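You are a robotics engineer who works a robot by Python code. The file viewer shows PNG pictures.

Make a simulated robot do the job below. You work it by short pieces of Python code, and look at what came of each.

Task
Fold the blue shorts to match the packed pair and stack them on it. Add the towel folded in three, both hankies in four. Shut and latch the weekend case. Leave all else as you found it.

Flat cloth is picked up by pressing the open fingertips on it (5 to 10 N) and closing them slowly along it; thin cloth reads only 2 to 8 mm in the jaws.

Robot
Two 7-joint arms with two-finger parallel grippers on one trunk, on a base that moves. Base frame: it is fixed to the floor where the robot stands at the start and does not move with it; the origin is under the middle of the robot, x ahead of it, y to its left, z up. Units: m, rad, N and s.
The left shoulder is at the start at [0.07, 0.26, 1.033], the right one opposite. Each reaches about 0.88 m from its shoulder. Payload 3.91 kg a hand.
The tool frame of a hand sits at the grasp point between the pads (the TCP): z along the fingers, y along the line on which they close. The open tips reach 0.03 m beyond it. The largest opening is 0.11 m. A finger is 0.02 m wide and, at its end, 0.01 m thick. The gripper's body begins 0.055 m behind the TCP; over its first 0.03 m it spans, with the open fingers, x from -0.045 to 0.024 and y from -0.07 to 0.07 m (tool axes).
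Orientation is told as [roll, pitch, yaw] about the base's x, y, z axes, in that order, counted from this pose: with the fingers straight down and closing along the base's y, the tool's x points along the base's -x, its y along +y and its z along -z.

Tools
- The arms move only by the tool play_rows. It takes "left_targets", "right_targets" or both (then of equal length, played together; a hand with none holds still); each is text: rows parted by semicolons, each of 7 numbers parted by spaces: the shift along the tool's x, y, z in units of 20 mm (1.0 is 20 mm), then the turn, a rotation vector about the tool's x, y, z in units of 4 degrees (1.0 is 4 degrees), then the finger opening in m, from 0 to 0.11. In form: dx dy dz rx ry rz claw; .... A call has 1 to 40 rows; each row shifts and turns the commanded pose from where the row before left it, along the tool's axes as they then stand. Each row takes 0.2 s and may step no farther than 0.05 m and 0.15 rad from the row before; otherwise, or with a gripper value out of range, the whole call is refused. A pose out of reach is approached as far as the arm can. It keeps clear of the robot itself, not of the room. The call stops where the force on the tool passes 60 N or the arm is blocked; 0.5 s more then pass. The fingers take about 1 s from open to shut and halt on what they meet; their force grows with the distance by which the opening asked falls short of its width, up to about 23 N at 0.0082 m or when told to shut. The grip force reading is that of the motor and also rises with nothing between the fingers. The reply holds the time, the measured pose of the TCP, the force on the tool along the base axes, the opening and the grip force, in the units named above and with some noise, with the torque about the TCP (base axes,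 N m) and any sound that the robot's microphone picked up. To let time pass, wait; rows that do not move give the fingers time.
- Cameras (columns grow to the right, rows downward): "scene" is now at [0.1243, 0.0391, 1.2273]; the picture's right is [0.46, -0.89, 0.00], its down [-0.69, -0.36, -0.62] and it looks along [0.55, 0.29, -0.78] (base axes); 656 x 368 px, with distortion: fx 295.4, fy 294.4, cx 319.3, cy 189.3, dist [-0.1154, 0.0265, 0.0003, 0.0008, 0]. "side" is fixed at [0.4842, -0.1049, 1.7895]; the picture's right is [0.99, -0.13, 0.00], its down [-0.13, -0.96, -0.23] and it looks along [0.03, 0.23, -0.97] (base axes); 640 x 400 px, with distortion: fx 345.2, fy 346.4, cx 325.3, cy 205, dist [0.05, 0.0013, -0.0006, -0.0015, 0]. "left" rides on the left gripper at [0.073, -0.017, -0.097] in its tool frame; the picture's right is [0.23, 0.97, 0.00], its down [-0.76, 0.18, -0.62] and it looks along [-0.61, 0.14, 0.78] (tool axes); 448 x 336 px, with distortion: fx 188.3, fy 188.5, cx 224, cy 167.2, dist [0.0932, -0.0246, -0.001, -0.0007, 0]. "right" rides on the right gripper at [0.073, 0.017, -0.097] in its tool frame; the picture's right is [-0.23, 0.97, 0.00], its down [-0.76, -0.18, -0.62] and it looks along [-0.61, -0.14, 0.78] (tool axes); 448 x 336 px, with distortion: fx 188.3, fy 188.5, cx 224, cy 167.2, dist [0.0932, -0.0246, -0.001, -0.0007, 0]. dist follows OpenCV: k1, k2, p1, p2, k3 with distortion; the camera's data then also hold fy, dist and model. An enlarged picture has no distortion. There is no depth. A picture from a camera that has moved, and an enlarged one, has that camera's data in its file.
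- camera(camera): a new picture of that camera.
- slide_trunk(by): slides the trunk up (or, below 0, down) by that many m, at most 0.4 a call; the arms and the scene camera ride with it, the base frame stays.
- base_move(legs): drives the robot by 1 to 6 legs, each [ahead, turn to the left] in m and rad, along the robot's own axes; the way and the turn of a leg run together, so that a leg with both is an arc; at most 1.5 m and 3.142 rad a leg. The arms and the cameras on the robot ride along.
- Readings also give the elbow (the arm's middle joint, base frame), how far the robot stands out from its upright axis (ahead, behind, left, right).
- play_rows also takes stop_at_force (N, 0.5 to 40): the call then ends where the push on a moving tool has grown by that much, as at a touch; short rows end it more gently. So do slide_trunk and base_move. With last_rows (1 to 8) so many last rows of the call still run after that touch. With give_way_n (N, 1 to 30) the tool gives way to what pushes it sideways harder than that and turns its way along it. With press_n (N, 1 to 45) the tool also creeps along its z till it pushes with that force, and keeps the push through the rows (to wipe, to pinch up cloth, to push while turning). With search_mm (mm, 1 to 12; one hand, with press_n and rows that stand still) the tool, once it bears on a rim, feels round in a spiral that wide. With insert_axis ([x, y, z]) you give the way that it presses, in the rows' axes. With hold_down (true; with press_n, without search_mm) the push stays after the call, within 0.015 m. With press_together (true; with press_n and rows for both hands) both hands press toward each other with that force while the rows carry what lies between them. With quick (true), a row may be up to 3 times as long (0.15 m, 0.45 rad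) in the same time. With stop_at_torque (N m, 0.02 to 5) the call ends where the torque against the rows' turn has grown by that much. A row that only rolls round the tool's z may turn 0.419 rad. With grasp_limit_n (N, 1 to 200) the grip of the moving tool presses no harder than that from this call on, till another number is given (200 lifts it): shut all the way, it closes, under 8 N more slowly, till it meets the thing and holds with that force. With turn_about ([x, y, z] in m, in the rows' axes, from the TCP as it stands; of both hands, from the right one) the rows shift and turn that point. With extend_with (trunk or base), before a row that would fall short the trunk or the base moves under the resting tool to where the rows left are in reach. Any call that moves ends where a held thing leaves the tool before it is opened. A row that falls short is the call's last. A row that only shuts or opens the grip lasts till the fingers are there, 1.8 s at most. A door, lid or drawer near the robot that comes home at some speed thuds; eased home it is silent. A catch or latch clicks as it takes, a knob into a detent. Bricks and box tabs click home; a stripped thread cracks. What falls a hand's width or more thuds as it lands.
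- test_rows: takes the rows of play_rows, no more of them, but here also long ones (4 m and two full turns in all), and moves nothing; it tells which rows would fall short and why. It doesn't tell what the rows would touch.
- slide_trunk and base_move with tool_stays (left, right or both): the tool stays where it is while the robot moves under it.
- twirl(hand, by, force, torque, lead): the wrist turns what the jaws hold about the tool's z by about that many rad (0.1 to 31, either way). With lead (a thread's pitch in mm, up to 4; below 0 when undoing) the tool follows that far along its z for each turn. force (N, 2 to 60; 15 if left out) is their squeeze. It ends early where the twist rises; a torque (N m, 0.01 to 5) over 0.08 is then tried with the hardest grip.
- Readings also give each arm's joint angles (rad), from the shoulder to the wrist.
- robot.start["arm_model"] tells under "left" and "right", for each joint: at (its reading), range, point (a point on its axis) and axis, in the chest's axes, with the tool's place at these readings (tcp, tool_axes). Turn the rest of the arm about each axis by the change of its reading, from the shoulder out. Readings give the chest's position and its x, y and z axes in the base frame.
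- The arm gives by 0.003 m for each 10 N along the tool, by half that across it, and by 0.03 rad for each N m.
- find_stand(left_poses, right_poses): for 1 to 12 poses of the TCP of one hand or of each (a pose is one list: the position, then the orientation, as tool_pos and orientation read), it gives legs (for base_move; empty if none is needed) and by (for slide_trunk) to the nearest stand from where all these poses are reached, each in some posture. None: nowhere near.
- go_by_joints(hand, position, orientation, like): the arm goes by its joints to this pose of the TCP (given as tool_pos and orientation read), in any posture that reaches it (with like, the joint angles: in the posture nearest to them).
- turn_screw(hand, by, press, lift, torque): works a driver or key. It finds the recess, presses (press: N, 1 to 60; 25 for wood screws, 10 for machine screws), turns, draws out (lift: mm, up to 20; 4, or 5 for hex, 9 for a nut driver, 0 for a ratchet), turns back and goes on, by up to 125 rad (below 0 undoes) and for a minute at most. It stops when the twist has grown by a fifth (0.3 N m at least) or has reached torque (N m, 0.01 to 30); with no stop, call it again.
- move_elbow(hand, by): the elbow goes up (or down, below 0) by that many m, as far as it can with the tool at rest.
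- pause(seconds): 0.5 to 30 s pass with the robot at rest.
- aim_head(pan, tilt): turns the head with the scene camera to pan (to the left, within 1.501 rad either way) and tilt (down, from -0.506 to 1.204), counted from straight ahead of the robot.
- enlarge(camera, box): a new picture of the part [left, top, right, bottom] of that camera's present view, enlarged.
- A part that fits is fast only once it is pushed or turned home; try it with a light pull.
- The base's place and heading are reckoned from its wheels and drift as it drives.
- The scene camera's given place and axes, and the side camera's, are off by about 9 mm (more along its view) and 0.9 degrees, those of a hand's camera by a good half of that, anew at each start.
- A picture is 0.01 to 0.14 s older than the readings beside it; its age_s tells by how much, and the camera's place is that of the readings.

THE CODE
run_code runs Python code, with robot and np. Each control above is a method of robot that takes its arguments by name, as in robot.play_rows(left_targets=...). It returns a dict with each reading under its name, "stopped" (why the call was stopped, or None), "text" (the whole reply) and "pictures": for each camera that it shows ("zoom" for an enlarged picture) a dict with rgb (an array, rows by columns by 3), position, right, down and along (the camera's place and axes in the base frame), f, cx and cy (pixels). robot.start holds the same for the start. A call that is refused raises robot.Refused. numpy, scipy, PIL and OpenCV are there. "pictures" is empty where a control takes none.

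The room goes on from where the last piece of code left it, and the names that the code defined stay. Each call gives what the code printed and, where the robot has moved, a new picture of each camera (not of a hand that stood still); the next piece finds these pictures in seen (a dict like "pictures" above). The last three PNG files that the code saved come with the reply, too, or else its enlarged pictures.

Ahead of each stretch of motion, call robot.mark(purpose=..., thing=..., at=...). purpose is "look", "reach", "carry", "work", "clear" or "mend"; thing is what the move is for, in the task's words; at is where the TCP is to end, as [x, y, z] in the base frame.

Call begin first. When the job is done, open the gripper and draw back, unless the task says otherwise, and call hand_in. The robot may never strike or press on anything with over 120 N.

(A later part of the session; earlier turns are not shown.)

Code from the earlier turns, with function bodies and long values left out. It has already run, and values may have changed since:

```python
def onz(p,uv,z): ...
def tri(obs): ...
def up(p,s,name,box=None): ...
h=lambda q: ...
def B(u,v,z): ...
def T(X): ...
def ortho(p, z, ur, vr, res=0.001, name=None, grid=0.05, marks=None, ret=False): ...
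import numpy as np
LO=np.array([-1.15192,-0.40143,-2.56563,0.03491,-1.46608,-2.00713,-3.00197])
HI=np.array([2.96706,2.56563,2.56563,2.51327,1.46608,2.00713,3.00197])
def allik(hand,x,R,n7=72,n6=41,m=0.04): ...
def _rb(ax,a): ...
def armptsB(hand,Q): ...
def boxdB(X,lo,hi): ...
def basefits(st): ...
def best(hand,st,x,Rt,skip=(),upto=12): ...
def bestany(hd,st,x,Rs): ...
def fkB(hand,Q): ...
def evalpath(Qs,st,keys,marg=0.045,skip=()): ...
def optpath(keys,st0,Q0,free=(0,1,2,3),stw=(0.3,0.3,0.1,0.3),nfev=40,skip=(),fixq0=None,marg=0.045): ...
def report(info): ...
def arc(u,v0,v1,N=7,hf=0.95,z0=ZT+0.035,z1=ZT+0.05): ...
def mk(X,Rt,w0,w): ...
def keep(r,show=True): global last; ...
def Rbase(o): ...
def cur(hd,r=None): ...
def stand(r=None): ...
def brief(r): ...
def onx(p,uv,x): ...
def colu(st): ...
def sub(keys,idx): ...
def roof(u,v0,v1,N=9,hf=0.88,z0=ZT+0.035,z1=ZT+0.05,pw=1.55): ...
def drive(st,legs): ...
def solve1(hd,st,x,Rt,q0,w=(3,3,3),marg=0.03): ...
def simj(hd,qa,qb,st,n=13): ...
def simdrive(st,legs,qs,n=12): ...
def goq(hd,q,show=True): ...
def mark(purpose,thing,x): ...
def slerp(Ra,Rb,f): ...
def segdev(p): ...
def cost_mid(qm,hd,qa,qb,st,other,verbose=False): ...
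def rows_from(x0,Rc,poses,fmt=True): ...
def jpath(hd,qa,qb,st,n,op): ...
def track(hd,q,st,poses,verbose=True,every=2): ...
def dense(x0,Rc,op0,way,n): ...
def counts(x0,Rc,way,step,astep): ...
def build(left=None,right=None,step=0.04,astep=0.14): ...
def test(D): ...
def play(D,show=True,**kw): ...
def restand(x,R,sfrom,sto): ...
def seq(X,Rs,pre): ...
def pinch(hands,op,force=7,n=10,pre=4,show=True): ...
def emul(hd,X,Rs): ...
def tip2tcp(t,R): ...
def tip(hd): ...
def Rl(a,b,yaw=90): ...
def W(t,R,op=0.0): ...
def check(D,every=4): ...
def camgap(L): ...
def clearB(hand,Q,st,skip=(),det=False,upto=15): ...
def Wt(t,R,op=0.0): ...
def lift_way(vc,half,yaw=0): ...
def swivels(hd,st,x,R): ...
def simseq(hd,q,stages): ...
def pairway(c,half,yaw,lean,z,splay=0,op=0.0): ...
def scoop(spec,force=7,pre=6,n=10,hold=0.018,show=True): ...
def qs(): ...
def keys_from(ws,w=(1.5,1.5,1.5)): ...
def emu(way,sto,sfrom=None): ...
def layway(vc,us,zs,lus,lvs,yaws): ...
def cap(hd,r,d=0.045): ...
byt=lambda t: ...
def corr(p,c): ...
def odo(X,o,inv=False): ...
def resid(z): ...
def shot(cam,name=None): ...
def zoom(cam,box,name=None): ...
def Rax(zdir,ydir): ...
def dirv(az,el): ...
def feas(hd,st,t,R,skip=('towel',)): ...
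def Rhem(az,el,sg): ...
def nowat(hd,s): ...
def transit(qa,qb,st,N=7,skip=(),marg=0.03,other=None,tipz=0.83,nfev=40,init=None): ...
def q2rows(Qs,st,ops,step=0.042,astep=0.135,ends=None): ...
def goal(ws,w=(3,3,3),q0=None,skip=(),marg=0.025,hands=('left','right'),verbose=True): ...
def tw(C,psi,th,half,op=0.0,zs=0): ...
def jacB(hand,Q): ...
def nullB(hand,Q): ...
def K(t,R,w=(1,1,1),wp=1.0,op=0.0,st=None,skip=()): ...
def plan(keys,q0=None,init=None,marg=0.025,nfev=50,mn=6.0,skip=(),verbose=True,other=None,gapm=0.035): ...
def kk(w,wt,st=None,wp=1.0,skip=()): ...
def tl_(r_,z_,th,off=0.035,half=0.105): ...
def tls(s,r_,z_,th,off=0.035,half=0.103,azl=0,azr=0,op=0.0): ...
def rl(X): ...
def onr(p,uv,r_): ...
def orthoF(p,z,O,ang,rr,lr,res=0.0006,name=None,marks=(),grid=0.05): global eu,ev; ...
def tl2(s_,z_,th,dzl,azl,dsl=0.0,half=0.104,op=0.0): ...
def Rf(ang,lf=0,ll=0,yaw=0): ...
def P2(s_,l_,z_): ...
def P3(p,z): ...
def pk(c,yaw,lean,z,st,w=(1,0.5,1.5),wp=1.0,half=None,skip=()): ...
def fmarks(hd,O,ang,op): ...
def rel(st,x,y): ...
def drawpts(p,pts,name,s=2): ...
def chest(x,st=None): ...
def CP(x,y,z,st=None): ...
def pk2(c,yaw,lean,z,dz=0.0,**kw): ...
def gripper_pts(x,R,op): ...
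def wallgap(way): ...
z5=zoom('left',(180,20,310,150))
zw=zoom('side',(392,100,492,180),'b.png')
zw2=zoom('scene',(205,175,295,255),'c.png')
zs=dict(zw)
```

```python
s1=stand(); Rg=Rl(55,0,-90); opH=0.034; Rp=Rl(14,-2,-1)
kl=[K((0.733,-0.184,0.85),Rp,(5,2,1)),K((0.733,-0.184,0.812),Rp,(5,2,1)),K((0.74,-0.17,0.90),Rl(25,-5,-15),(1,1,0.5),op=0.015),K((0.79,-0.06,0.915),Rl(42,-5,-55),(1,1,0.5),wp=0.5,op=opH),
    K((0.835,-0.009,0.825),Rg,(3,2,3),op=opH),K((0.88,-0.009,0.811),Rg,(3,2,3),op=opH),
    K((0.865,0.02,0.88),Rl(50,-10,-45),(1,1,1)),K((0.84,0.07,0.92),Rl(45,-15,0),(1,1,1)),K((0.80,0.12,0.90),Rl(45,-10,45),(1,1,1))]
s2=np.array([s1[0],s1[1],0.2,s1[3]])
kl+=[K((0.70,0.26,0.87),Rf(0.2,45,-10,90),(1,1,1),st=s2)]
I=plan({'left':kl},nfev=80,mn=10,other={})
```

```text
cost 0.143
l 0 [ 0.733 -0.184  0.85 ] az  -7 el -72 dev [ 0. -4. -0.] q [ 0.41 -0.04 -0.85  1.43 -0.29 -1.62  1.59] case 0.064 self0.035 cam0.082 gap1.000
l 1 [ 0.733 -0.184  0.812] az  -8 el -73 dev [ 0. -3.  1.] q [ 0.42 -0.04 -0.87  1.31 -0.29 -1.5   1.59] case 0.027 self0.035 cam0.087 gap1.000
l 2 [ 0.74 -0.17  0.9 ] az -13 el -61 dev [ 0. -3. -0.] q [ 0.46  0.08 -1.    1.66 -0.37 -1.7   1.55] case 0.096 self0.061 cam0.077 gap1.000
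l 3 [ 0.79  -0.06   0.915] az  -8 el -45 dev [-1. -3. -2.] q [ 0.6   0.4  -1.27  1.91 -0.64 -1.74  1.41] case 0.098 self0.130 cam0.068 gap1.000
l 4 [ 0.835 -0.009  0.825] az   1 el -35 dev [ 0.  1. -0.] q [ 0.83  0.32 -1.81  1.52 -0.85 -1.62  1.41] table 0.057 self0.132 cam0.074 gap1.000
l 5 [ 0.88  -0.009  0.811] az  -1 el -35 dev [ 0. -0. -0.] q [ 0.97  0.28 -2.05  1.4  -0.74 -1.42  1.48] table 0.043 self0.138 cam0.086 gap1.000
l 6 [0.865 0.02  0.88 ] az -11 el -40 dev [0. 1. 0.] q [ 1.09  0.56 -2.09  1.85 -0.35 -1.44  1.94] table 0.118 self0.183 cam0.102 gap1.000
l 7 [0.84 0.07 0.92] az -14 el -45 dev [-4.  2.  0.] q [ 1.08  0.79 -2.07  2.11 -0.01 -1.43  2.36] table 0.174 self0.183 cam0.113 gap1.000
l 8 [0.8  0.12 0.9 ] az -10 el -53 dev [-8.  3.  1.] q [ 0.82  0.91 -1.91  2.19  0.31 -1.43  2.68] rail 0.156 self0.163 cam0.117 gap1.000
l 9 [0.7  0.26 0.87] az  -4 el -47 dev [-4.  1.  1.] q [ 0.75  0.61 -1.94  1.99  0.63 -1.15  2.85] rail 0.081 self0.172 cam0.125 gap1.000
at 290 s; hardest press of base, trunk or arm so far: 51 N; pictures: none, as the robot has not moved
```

```python
WAY=I['way']['left']
D=build(left=WAY[:1],step=0.02); 
mark('work','towel',WAY[1][0]); play(D,show=False)
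D=build(left=WAY[1:2],step=0.01); print(wallgap(D['left'])); play(D,stop_at_force=3)
```

```text
{'caseL': np.float64(0.017), 'caseF': np.float64(0.178), 'caseR': np.float64(0.219), 'caseN': np.float64(0.192), 'lidrim': np.float64(0.233)}
t 293.0 stopped: None stand [ 0.293  0.042 -0.478  1.382]
  l [ 0.7247 -0.1825  0.841 ] lean [17. -2.] yaw-2 open 0.0 grip 16.9 F [-0.2  0.1 -0.2] q [ 0.42 -0.04 -0.89  1.31 -0.26 -1.5   1.58] case 0.009
  r [ 0.708  -0.394   0.9215] lean [ 22. -10.] yaw-4 open 0.0301 grip 0.1 F [ 0.5  0.2 -0.3] q [ 0.25 -0.01 -0.17  1.66  0.04 -1.49 -0.3 ] cam 0.025
   > left joints allow a turn about the tool's z of: [6.283, -1.92]
   > hardest press of base, trunk or arm so far: 51 N
at 293 s; hardest press of base, trunk or arm so far: 51 N; pictures: scene, left, side
```

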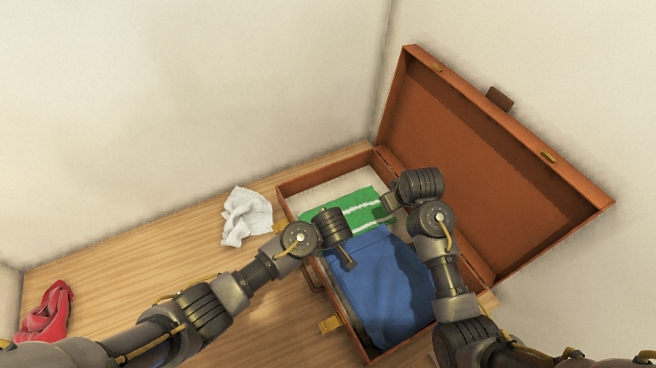

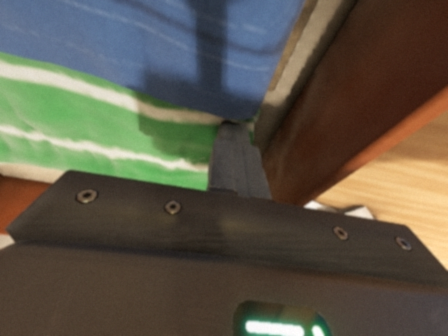

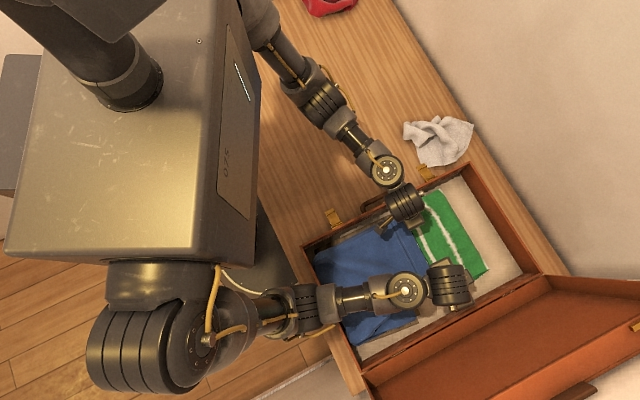

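```python
Rr0=cur('right')[1]
wr=[W((0.715,-0.395,0.92),Rr0,0.03),W((0.70,-0.37,0.945),Rl(22,-12,-10),0.035),W((0.69,-0.345,0.955),Rl(22,-14,-18),0.04)]
D=build(left=WAY[2:5],right=wr,step=0.03,astep=0.13); print(wallgap(D['left']),wallgap(D['right']))
if check(D,3):
    mark('reach','white hanky',WAY[5][0]); play(D)
    pa=shot('left'); z5=zoom('left',(120,20,340,200)); up(z5,2,'a.png'); z3=zoom('side',(380,160,540,310)); ortho(z3,0.815,(0.62,0.96),(-0.50,-0.12),0.0005,'c.png')
```

```text
{'caseL': np.float64(0.013), 'caseF': np.float64(0.133), 'caseR': np.float64(0.231), 'caseN': np.float64(0.192), 'lidrim': np.float64(0.237)} {'caseL': np.float64(0.181), 'caseF': np.float64(0.202), 'caseR': np.float64(0.057), 'caseN': np.float64(0.2), 'lidrim': np.float64(0.031)}
15 every row is in reach
l 0 [ 0.725 -0.177  0.869] e0.000 [ 0.43  0.   -0.94  1.44 -0.28 -1.57  1.57] elb [0.62 0.14 1.05] case 0.037 self 0.044
l 3 [ 0.733 -0.149  0.928] e0.000 [ 0.48  0.13 -1.04  1.71 -0.39 -1.72  1.5 ] elb [0.65 0.17 1.05] self 0.071 cam 0.073
l 6 [ 0.755 -0.094  0.933] e0.000 [ 0.53  0.29 -1.16  1.83 -0.52 -1.75  1.41] elb [0.69 0.22 1.07] cam 0.068 case 0.077
l 9 [ 0.776 -0.049  0.92 ] e0.000 [ 0.63  0.4  -1.35  1.85 -0.67 -1.73  1.39] elb [0.72 0.25 1.1 ] case 0.067 cam 0.068
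l 12 [ 0.797 -0.025  0.874] e0.000 [ 0.75  0.38 -1.6   1.67 -0.8  -1.68  1.4 ] elb [0.75 0.22 1.12] case 0.057 cam 0.071
l 14 [ 0.811 -0.009  0.842] e0.000 [ 0.83  0.32 -1.81  1.52 -0.85 -1.62  1.4 ] elb [0.75 0.2  1.13] cam 0.074 case 0.077
r 0 [ 0.707 -0.393  0.93 ] e0.000 [ 0.25 -0.01 -0.17  1.68  0.04 -1.52 -0.3 ] elb [ 0.35 -0.27  1.02] cam 0.022 lid 0.029
r 3 [ 0.701 -0.386  0.952] e0.000 [ 0.25  0.01 -0.21  1.76  0.06 -1.59 -0.26] elb [ 0.35 -0.28  1.02] cam 0.017 lid 0.036
r 6 [ 0.694 -0.373  0.964] e0.000 [ 0.25  0.06 -0.31  1.82  0.11 -1.63 -0.14] elb [ 0.34 -0.29  1.02] cam 0.013 lid 0.051
r 9 [ 0.687 -0.36   0.974] e0.000 [ 0.26  0.11 -0.41  1.88  0.14 -1.67 -0.  ] elb [ 0.33 -0.3   1.02] cam 0.012 self 0.065
r 12 [ 0.682 -0.347  0.979] e0.000 [ 0.27  0.15 -0.5   1.92  0.17 -1.7   0.14] elb [ 0.33 -0.32  1.03] cam 0.013 self 0.073
r 14 [ 0.679 -0.338  0.982] e0.000 [ 0.28  0.18 -0.56  1.94  0.18 -1.72  0.23] elb [ 0.33 -0.33  1.03] cam 0.015 self 0.078
gap 0.062
t 296.8 stopped: None stand [ 0.293  0.042 -0.478  1.382]
  l [ 0.8108 -0.0088  0.842 ] lean [54.  1.] yaw-90 open 0.0339 grip 0.1 F [-0.3  0.  -0.1] q [ 0.83  0.32 -1.8   1.51 -0.9  -1.61  1.45] cam 0.076
  r [ 0.6786 -0.3373  0.9824] lean [ 22. -15.] yaw-19 open 0.04 grip 0.1 F [ 0.2  0.5 -0.4] q [ 0.28  0.18 -0.56  1.94  0.18 -1.72  0.24] cam 0.015
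   > left joints allow a turn about the tool's z of: [4.887, -3.491]
   > right joints allow a turn about the tool's z of: [3.316, -3.84]
   > hardest press of base, trunk or arm so far: 51 N
at 297 s; hardest press of base, trunk or arm so far: 51 N; pictures: scene, right, left, side, a.png, c.png
```

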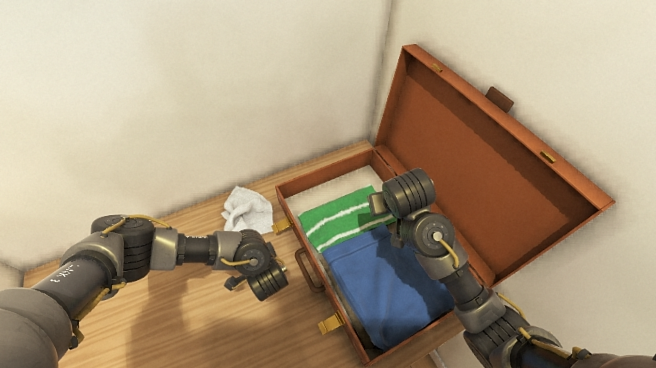

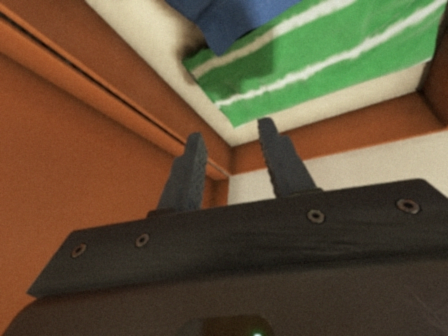

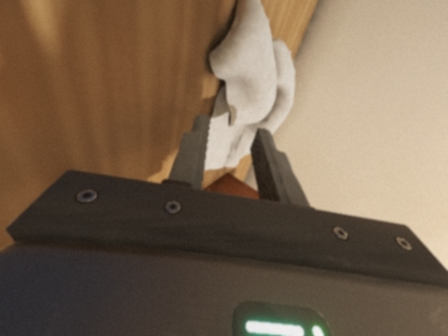

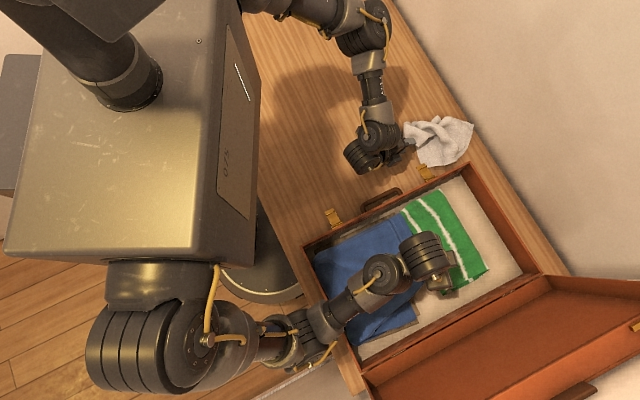

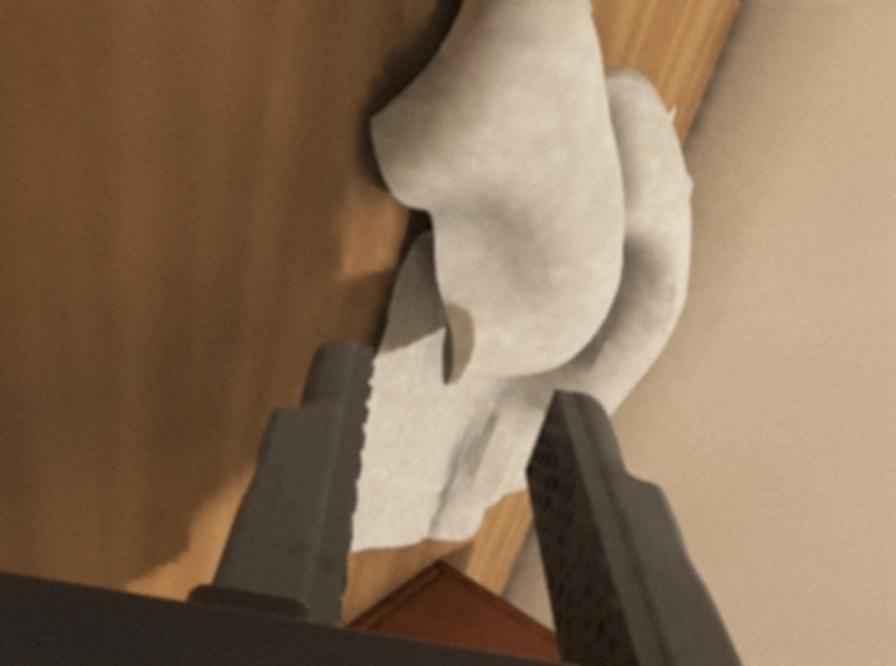

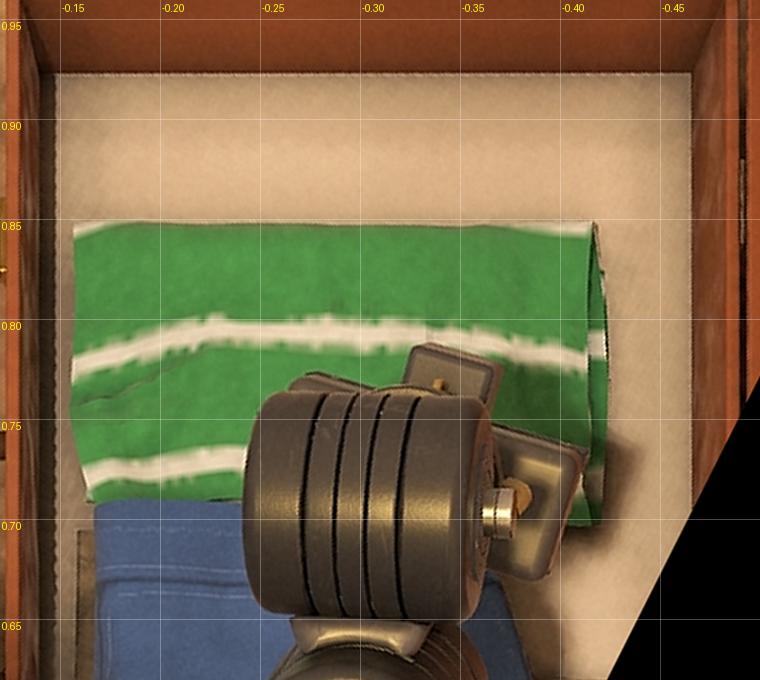

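```python
for n,c,a,b in [('C3',h((448,383)),(203,232),(341,266)),('edge',h((432,212)),(167,193),(291,297))]:
    X,e=tri([(z5,c),(zw2,b)]); print(n,T(X).round(4),np.round(e,4)); X,e=tri([(z5,c),(zs,a)]); print(n,T(X).round(4),np.round(e,4))
print('bottom edge',T(onz(z5,h((385,330)),0.782)).round(3),T(onz(z5,h((425,232)),0.783)).round(3), 'C2',T(onz(z5,h((352,552)),0.782)).round(3))
```

```text
C3 [ 0.863  -0.0192  0.807 ] [0.0029 0.0029]
C3 [ 0.8605 -0.0189  0.8071] [0.0042 0.0042]
edge [0.8644 0.0164 0.7919] [0.0019 0.0019]
edge [0.8585 0.0167 0.794 ] [0.0037 0.0037]
bottom edge [ 0.872 -0.016  0.782] [0.879 0.009 0.783] C2 [ 0.879 -0.097  0.782]
at 297 s; hardest press of base, trunk or arm so far: 51 N; pictures: none, as the robot has not moved
```

```python
Rg=Rl(55,0,-90)
w=[W((0.852,-0.010,0.8105),Rg,opH),W((0.886,-0.010,0.8095),Rg,opH)]
D=build(left=w,step=0.015); play(D,show=False)
pa=shot('left'); z5=zoom('left',(120,20,340,200)); up(z5,2,'a.png'); brief(last)
```

```text
t 298.2 stopped: None stand [ 0.293  0.042 -0.478  1.383]
  l [ 0.8623 -0.0115  0.8267] lean [55.  0.] yaw-90 open 0.0339 grip 0.0 F [-0.2 -0.  -0.1] q [ 0.99  0.25 -2.07  1.35 -0.8  -1.38  1.54] case 0.075
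  r [ 0.6788 -0.3374  0.982 ] lean [ 22. -15.] yaw-19 open 0.04 grip 0.0 F [-0.1  0.1 -0.1] q [ 0.28  0.18 -0.56  1.94  0.18 -1.72  0.24] cam 0.015
   > left joints allow a turn about the tool's z of: [5.236, -4.538]
   > hardest press of base, trunk or arm so far: 51 N
at 298 s; hardest press of base, trunk or arm so far: 51 N; pictures: scene, left, side, a.png
```

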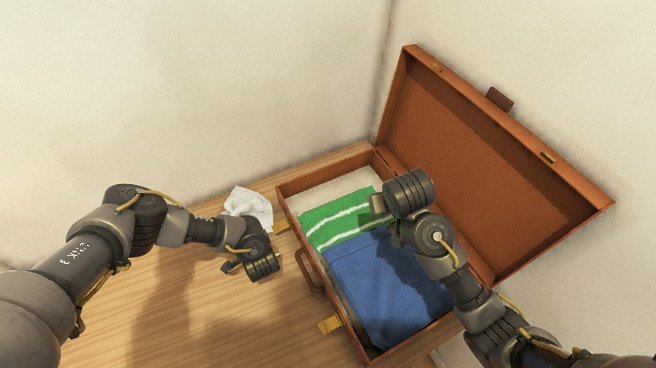

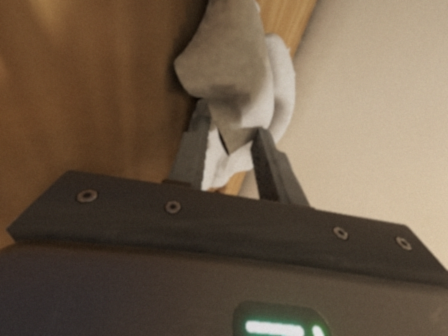

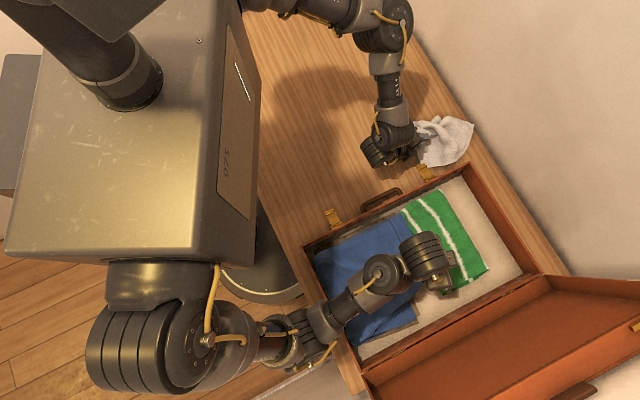

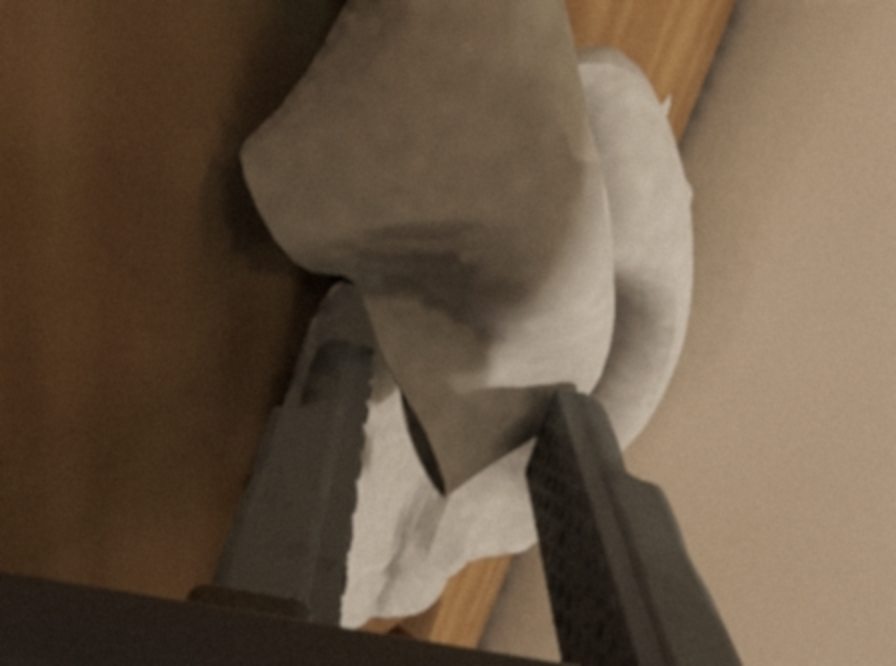

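```python
x,R=cur('left'); play({'left':[(x,R,0.0)]*2},show=True)
s1=stand(); s2=np.array([s1[0],s1[1],0.17,s1[3]]); sm=(s1+s2)/2
Re=Rl(45,5,90)
kl=[K((0.875,0.01,0.865),Rl(52,-5,-60),(1,1,1)),K((0.855,0.06,0.91),Rl(48,-8,-5),(1,1,1)),K((0.835,0.11,0.915),Rl(45,-5,45),(1,1,1)),K((0.815,0.16,0.895),Re,(1,1,2)),K((0.815,0.16,0.895),Re,(1,1,2),st=sm),K((0.815,0.16,0.895),Re,(1,1,2),st=s2),K((0.77,0.24,0.865),Rf(0.17,45,-10,90),(1,1,2),st=s2)]
I=plan({'left':kl},nfev=80,mn=10,other={})
```

```text
t 299.6 stopped: None stand [ 0.293  0.042 -0.478  1.383]
  l [ 0.8616 -0.0112  0.8266] lean [55. -0.] yaw-90 open 0.0022 grip 22.7 F [-0.3 -0.1  0. ] q [ 0.98  0.25 -2.08  1.35 -0.79 -1.39  1.55] case 0.076
  r [ 0.6787 -0.3373  0.9821] lean [ 22. -15.] yaw-19 open 0.04 grip 0.0 F [ 0.1  0.2 -0.1] q [ 0.28  0.18 -0.56  1.94  0.18 -1.72  0.24] cam 0.015
   > left joints allow a turn about the tool's z of: [5.236, -4.538]
   > hardest press of base, trunk or arm so far: 51 N
cost 1.053
l 0 [0.875 0.01  0.865] az -16 el -42 dev [ 9. -3. -0.] q [ 1.23  0.46 -2.31  1.79 -0.37 -1.28  1.87] table 0.116 self0.179 cam0.105 gap1.000
l 1 [0.855 0.06  0.91 ] az -13 el -40 dev [ 2. -1.  0.] q [ 1.25  0.61 -2.4   2.03  0.14 -1.48  2.39] table 0.147 self0.197 cam0.112 gap1.000
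l 2 [0.835 0.11  0.915] az   4 el -48 dev [-7. -3. 10.] q [ 0.86  0.8  -1.9   2.1   0.51 -1.65  2.31] table 0.185 self0.181 cam0.104 gap1.000
l 3 [0.815 0.16  0.895] az -13 el -45 dev [-1. 13. -5.] q [ 1.22  0.56 -2.42  2.13 -1.32 -1.52 -0.73] table 0.145 self0.180 cam0.031 gap1.000
l 4 [0.815 0.16  0.895] az  -5 el -49 dev [-4.  8.  2.] q [ 0.07  0.3  -0.77  1.94  0.85 -1.2   1.6 ] table 0.153 self0.101 cam0.099 gap1.000
l 5 [0.815 0.16  0.895] az  -1 el -45 dev [ 0.  5. -0.] q [ 0.2   0.06 -0.91  1.69  0.7  -1.06  1.6 ] table 0.145 self0.047 cam0.103 gap1.000
l 6 [0.77  0.24  0.865] az   3 el -45 dev [ 0. -4.  0.] q [ 0.03  0.18 -0.75  1.8   0.59 -0.96  1.79] table 0.114 self0.076 cam0.111 gap1.000
at 300 s; hardest press of base, trunk or arm so far: 51 N; pictures: scene, left, side
```

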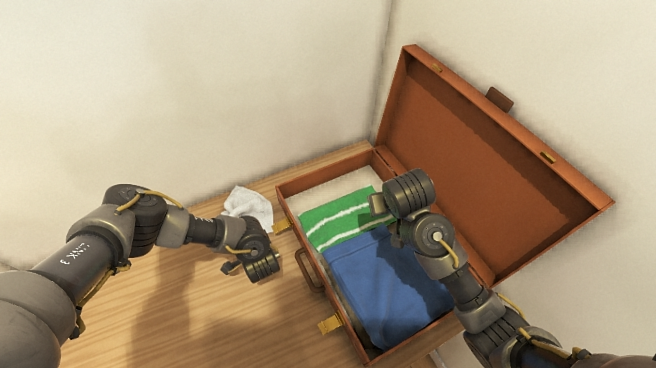

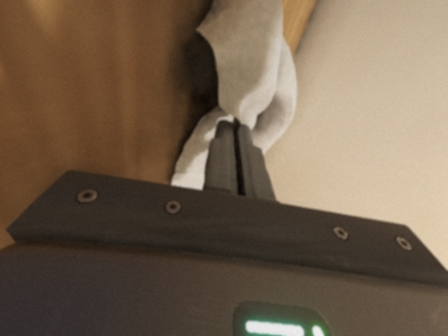

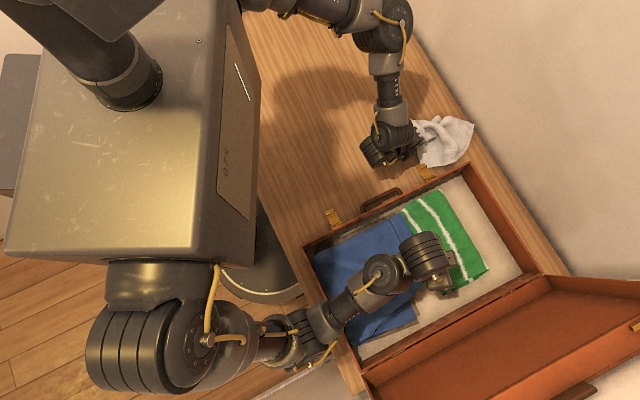

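```python
Rm=Rl(48,-12,-10); tm=(0.84,0.09,0.905)
kl=[K((0.875,0.015,0.865),Rl(52,-5,-60),(1,1,1)),K(tm,Rm,(1,1,2)),K(tm,Rm,(1,1,2),st=sm),K(tm,Rm,(1,1,2),st=s2),K((0.81,0.16,0.90),Rf(0.17,45,-12,40),(1,1,2),st=s2),K((0.77,0.24,0.865),Rf(0.17,45,-10,90),(1,1,2),st=s2)]
Q0=np.array([[1.1,0.45,-2.1,1.75,-0.4,-1.35,1.85],[1.1,0.7,-2.1,2.05,0,-1.4,2.3],[0.9,0.5,-1.9,1.8,0,-1.2,2.0],[0.8,0.3,-1.7,1.5,0,-1.0,1.8],[0.7,0.4,-1.6,1.7,0.3,-1.0,2.2],[0.6,0.5,-1.6,1.8,0.6,-1.0,2.6]])
I=plan({'left':kl},init={'left':Q0},nfev=80,mn=10,other={})
D=build(left=I['way']['left'][:2],step=0.025,astep=0.13); check(D,3)
```

```text
cost 0.079
l 0 [0.875 0.015 0.865] az  -8 el -38 dev [ 1. -2. -1.] q [ 1.07  0.48 -2.08  1.74 -0.55 -1.46  1.86] table 0.107 self0.172 cam0.099 gap1.000
l 1 [0.84  0.09  0.905] az  -9 el -45 dev [-4.  4.  1.] q [ 1.04  0.78 -2.03  2.08 -0.19 -1.48  2.32] table 0.152 self0.187 cam0.110 gap1.000
l 2 [0.84  0.09  0.905] az -12 el -43 dev [-2.  3.  0.] q [ 1.11  0.47 -2.01  1.87 -0.25 -1.28  2.21] table 0.150 self0.173 cam0.114 gap1.000
l 3 [0.84  0.09  0.905] az -13 el -41 dev [-1.  1. -0.] q [ 1.15  0.13 -2.06  1.61 -0.2  -1.07  2.09] table 0.144 self0.135 cam0.116 gap1.000
l 4 [0.81 0.16 0.9 ] az  -6 el -42 dev [ 2. -0.  0.] q [ 0.92  0.36 -1.85  1.76  0.13 -1.18  2.49] rail 0.126 self0.146 cam0.121 gap1.000
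l 5 [0.77  0.24  0.865] az  -1 el -43 dev [ 1. -1.  1.] q [ 0.69  0.53 -1.74  1.81  0.51 -1.11  2.85] table 0.112 self0.156 cam0.126 gap1.000
13 every row is in reach
l 0 [ 0.86  -0.005  0.838] e0.000 [ 0.99  0.3  -2.05  1.44 -0.76 -1.41  1.61] elb [0.78 0.18 1.17] case 0.079 cam 0.091
l 3 [0.853 0.012 0.872] e0.000 [ 1.04  0.44 -2.05  1.67 -0.62 -1.45  1.8 ] elb [0.8  0.22 1.19] case 0.092 cam 0.097
l 6 [0.843 0.037 0.894] e0.000 [ 1.04  0.56 -2.01  1.83 -0.49 -1.48  1.97] elb [0.81 0.27 1.2 ] cam 0.101 case 0.118
l 9 [0.831 0.065 0.91 ] e0.000 [ 1.01  0.68 -1.96  1.96 -0.37 -1.5   2.12] elb [0.8  0.31 1.21] cam 0.105 case 0.151
l 12 [0.819 0.093 0.926] e0.000 [ 1.03  0.78 -2.    2.08 -0.24 -1.48  2.35] elb [0.8  0.35 1.22] cam 0.111 self 0.187
gap 0.210
at 300 s; hardest press of base, trunk or arm so far: 51 N; pictures: scene, side
```

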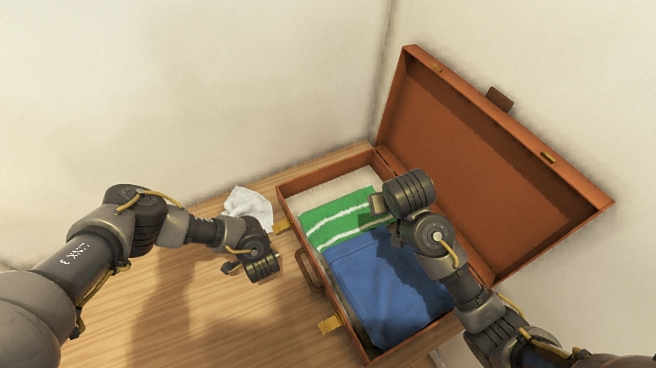

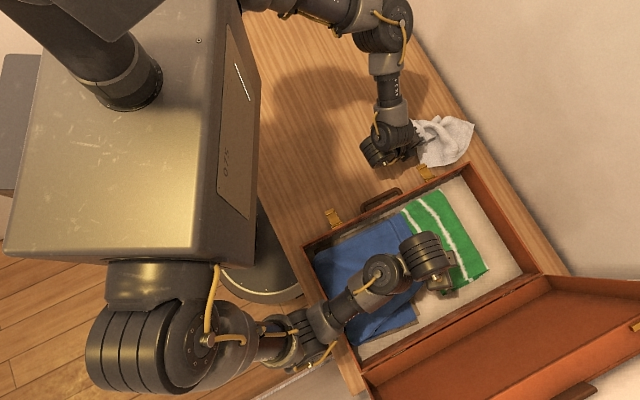

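```python
tm=np.array([0.822,-0.068,0.925]); Re=Rf(s1[2],42,-12,90); te=np.r_[rel(s2,*chest(tm)[:2]),0.925]
kl=[K((0.872,-0.01,0.86),Rl(52,-5,-70),(1,1,1)),K((0.855,-0.025,0.905),Rl(45,-15,-20),(1,1,1)),K((0.838,-0.045,0.92),Rl(38,-22,25),(1,1,1)),K(tm,Re,(1,1,2))]
Q0=np.array([[1.1,0.45,-2.1,1.75,-0.4,-1.35,1.85],[1.1,0.5,-2.0,1.9,0,-1.3,2.2],[0.9,0.5,-1.9,1.9,0.2,-1.2,2.5],[0.7,0.5,-1.7,1.9,0.5,-1.1,2.8]])
I=plan({'left':kl},init={'left':Q0},nfev=80,mn=10)
D=build(left=I['way']['left'],step=0.025,astep=0.14); print(wallgap(D['left']),te,LO,HI); check(D,3)
```

```text
cost 0.041
l 0 [ 0.872 -0.01   0.86 ] az  -7 el -38 dev [ 0. -1. -1.] q [ 1.01  0.42 -1.95  1.66 -0.69 -1.47  1.73] case 0.094 self0.161 cam0.094 gap0.212
l 1 [ 0.855 -0.025  0.905] az -17 el -44 dev [-1.  2.  0.] q [ 0.92  0.6  -1.72  1.9  -0.36 -1.4   2.12] case 0.128 self0.180 cam0.108 gap0.194
l 2 [ 0.838 -0.045  0.92 ] az -30 el -46 dev [-0. -0.  0.] q [ 0.72  0.67 -1.47  1.97 -0.07 -1.27  2.49] case 0.137 self0.181 cam0.119 gap0.172
l 3 [ 0.822 -0.068  0.925] az -40 el -44 dev [ 3. -2.  0.] q [ 0.52  0.64 -1.28  1.98  0.13 -1.15  2.85] case 0.149 self0.169 cam0.125 gap0.142
{'caseL': np.float64(0.058), 'caseF': np.float64(0.116), 'caseR': np.float64(0.387), 'caseN': np.float64(0.29), 'lidrim': np.float64(0.383)} [0.781  0.2735 0.925 ] [-1.1519 -0.4014 -2.5656  0.0349 -1.4661 -2.0071 -3.002 ] [2.9671 2.5656 2.5656 2.5133 1.4661 2.0071 3.002 ]
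23 every row is in reach
l 0 [ 0.857 -0.01   0.844] e0.000 [ 0.99  0.31 -2.02  1.46 -0.77 -1.42  1.61] elb [0.78 0.18 1.17] case 0.074 cam 0.091
l 3 [ 0.846 -0.009  0.885] e0.000 [ 1.    0.45 -1.9   1.7  -0.66 -1.46  1.79] elb [0.8  0.23 1.18] case 0.076 cam 0.096
l 6 [ 0.84  -0.014  0.905] e0.000 [ 0.95  0.54 -1.78  1.8  -0.53 -1.44  1.95] elb [0.8  0.26 1.18] case 0.086 cam 0.102
l 9 [ 0.834 -0.019  0.926] e0.000 [ 0.92  0.6  -1.72  1.89 -0.37 -1.4   2.13] elb [0.79 0.29 1.18] cam 0.109 case 0.110
l 12 [ 0.828 -0.026  0.933] e0.000 [ 0.82  0.64 -1.58  1.93 -0.26 -1.35  2.27] elb [0.78 0.31 1.16] cam 0.113 case 0.114
l 15 [ 0.822 -0.032  0.939] e0.000 [ 0.74  0.66 -1.49  1.96 -0.13 -1.29  2.43] elb [0.76 0.33 1.15] case 0.115 cam 0.118
l 18 [ 0.815 -0.041  0.943] e0.000 [ 0.64  0.66 -1.38  1.98 -0.02 -1.23  2.61] elb [0.74 0.34 1.13] cam 0.122 case 0.127
l 21 [ 0.808 -0.051  0.945] e0.000 [ 0.54  0.64 -1.29  1.98  0.09 -1.17  2.78] elb [0.72 0.34 1.11] cam 0.124 case 0.136
l 22 [ 0.805 -0.054  0.946] e0.000 [ 0.51  0.63 -1.26  1.98  0.13 -1.15  2.84] elb [0.71 0.34 1.11] cam 0.125 case 0.131
gap 0.142
at 300 s; hardest press of base, trunk or arm so far: 51 N; pictures: scene, side
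```

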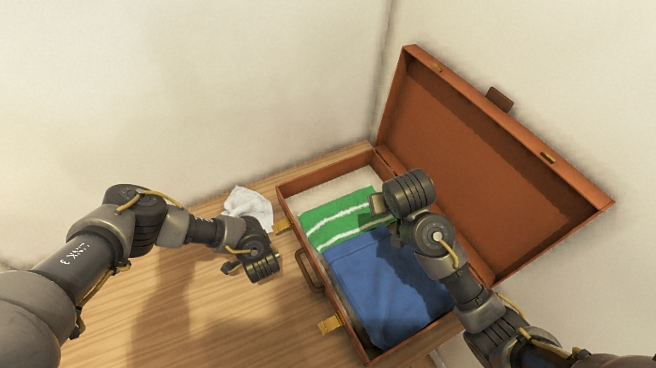

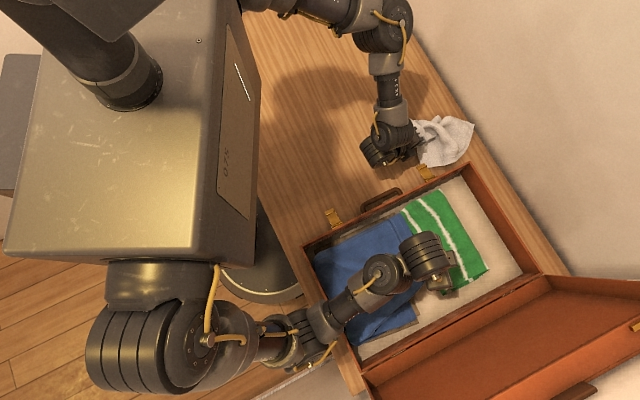

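```python
mark('work','white hanky',I['way']['left'][-1][0]); play(D)
simdrive(stand(),[(0,s2[2]-stand()[2])],qs(),5)
zw=zoom('side',(392,100,492,190),'a.png')
```

```text
t 304.7 stopped: None stand [ 0.293  0.042 -0.478  1.383]
  l [ 0.8053 -0.054   0.9461] lean [ 39. -34.] yaw69 open 0.0022 grip 23.3 F [-0.6 -0.1  0. ] q [ 0.34  0.56 -1.04  1.98  0.16 -1.14  2.62] cam 0.124
  r [ 0.6786 -0.3373  0.9816] lean [ 22. -15.] yaw-19 open 0.04 grip 0.1 F [ 0.4  0.4 -0.6] q [ 0.28  0.18 -0.56  1.94  0.18 -1.72  0.23] cam 0.015
   > left joints allow a turn about the tool's z of: [6.283, -1.396]
   > hardest press of base, trunk or arm so far: 51 N
[ 0.29  0.04 -0.48  1.38] col0.297 l [ 0.8  -0.05  0.95] cam 0.124 r [ 0.68 -0.34  0.98] cam 0.015
[ 0.29  0.04 -0.32  1.38] col0.277 l [0.81 0.03 0.95] cam 0.124 r [ 0.74 -0.27  0.98] cam 0.015
[ 0.29  0.04 -0.15  1.38] col0.256 l [0.81 0.11 0.95] cam 0.124 r [ 0.78 -0.19  0.98] cam 0.015
[0.29 0.04 0.01 1.38] col0.239 l [0.79 0.2  0.95] cam 0.124 r [ 0.81 -0.11  0.98] cam 0.015
[0.29 0.04 0.17 1.38] col0.258 l [0.76 0.27 0.95] cam 0.124 r [ 0.83 -0.03  0.98] cam 0.015
at 305 s; hardest press of base, trunk or arm so far: 51 N; pictures: scene, left, side, a.png
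```

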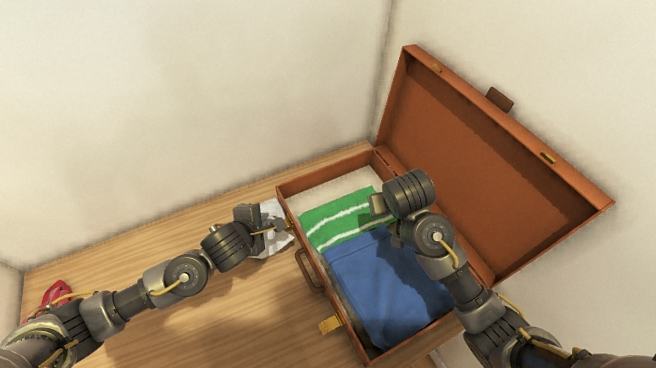

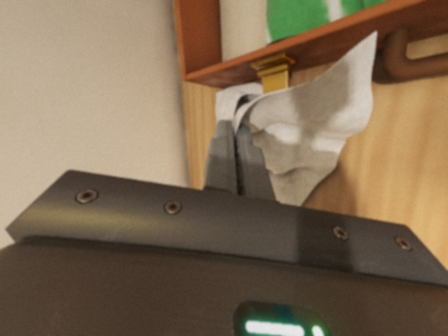

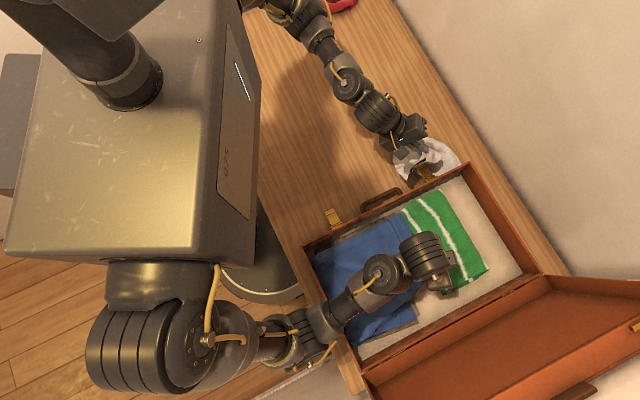

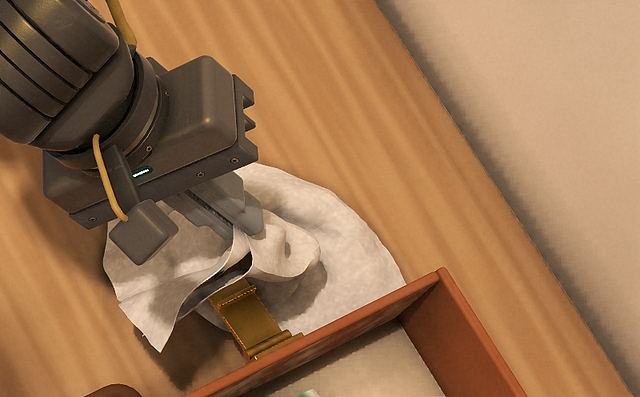

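```python
z5=zoom('left',(190,10,410,220)); up(z5,2,'a.png'); zw2=zoom('scene',(225,185,315,270),'b.png'); pb=zoom('side',(395,125,465,185),'c.png')
```

```text
at 305 s; hardest press of base, trunk or arm so far: 51 N; pictures: a.png, b.png, c.png
```

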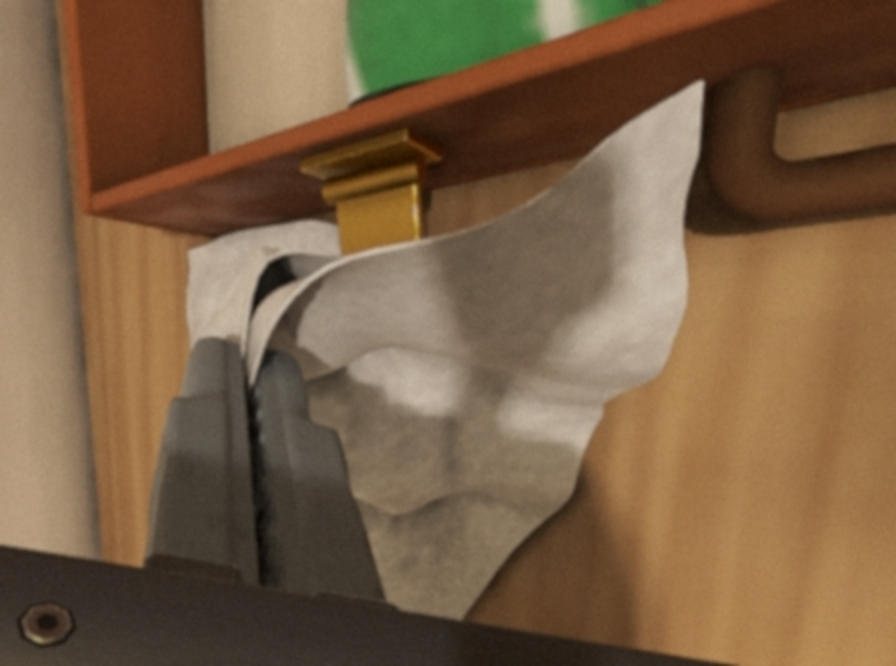

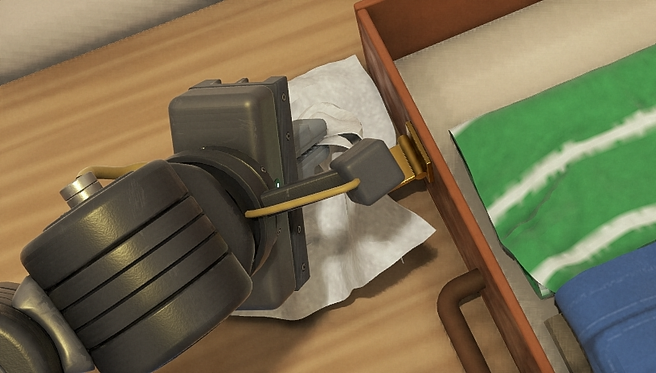

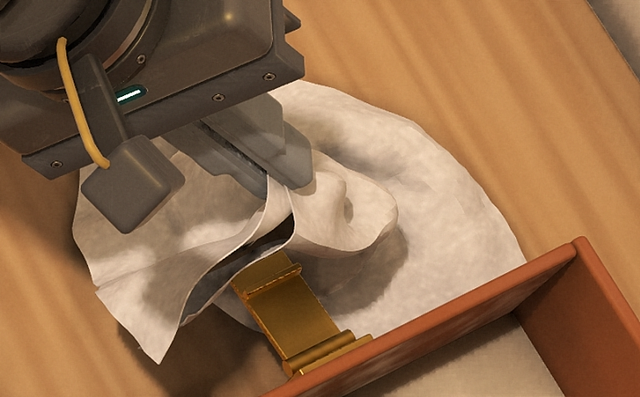

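```python
mark('carry','white hanky',(0.76,0.27,0.946))
keep(robot.base_move(legs=[[0,0.66]]))
zw2=zoom('scene',(240,170,420,300),'b.png'); zw=zoom('side',(300,30,450,170),'c.png'); up(shot('right'),2,'a.png')
```

```text
t 307.4 stopped: None stand [0.293 0.041 0.19  1.383]
  l [0.7542 0.2836 0.9463] lean [46. -1.] yaw107 open 0.0022 grip 22.9 F [-0.4 -0.3 -0.3] q [ 0.34  0.57 -1.04  1.98  0.16 -1.14  2.62] cam 0.124
  r [ 0.8303 -0.0175  0.9814] lean [26.  3.] yaw19 open 0.04 grip 0.0 F [ 0.1  0.3 -0.3] q [ 0.28  0.18 -0.56  1.94  0.18 -1.72  0.24] cam 0.015
   > hardest press of base, trunk or arm so far: 51 N
at 308 s; hardest press of base, trunk or arm so far: 51 N; pictures: scene, right, left, side, b.png, c.png, a.png
```

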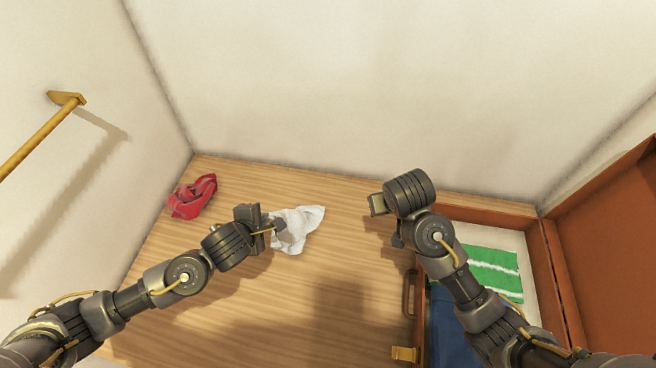

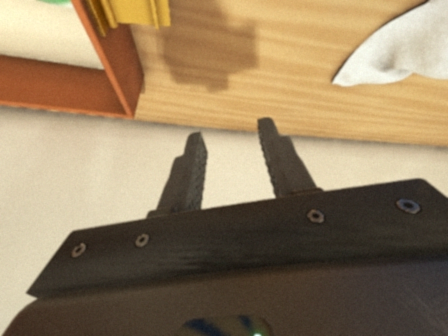

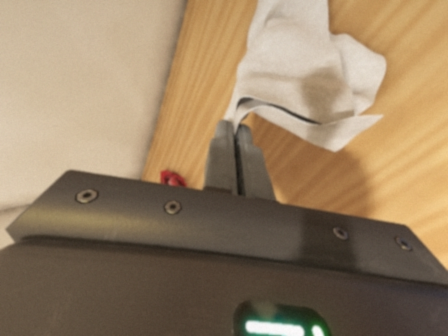

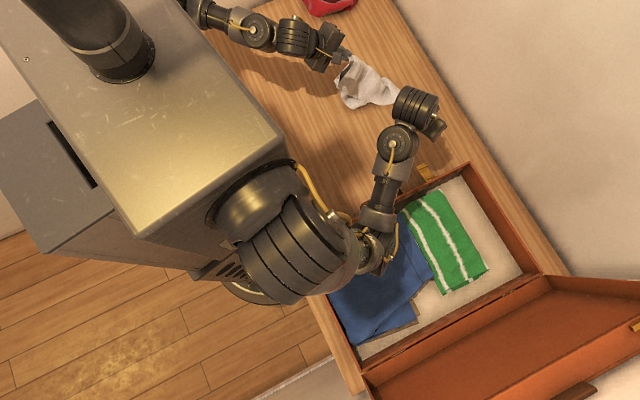

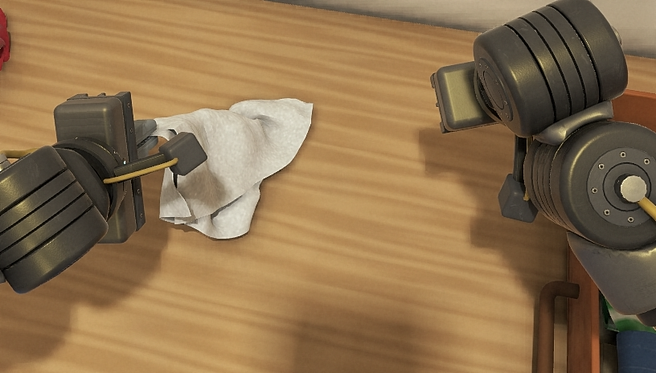

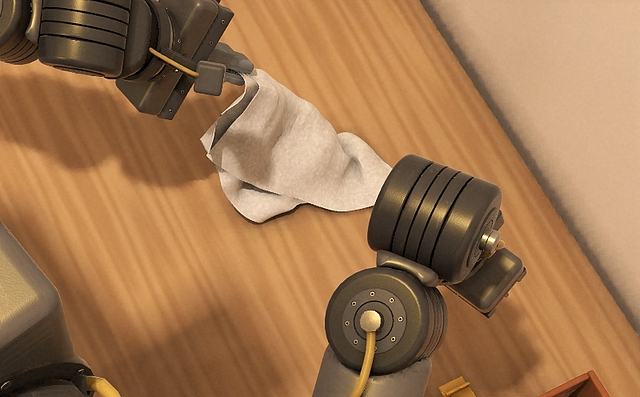

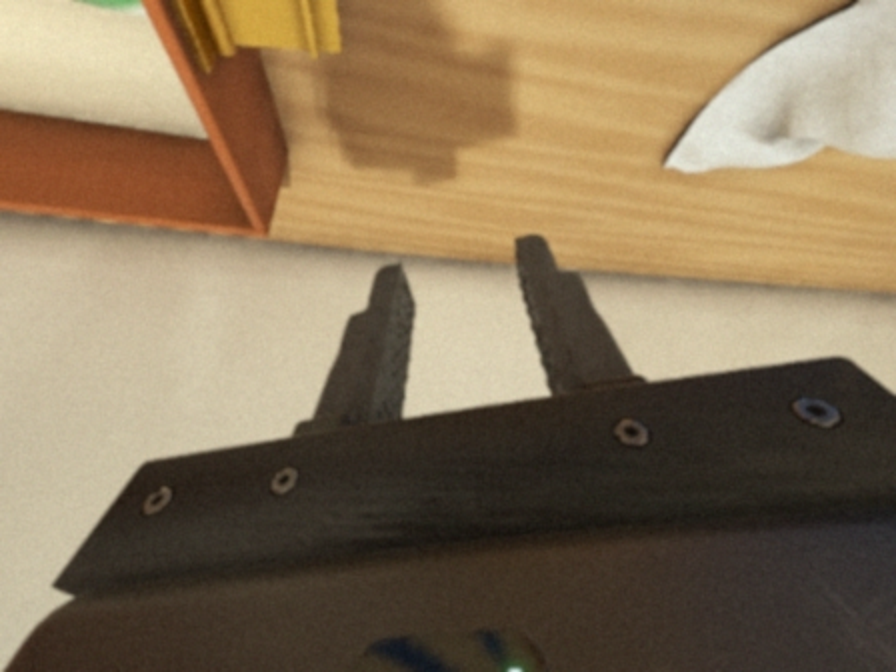

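```python
z5=zoom('left',(210,20,410,180)); up(z5,2,'a.png'); zw2=zoom('scene',(262,195,334,262),'b.png'); zw=zoom('side',(328,48,398,118),'c.png')
```

```text
at 308 s; hardest press of base, trunk or arm so far: 51 N; pictures: a.png, b.png, c.png
```

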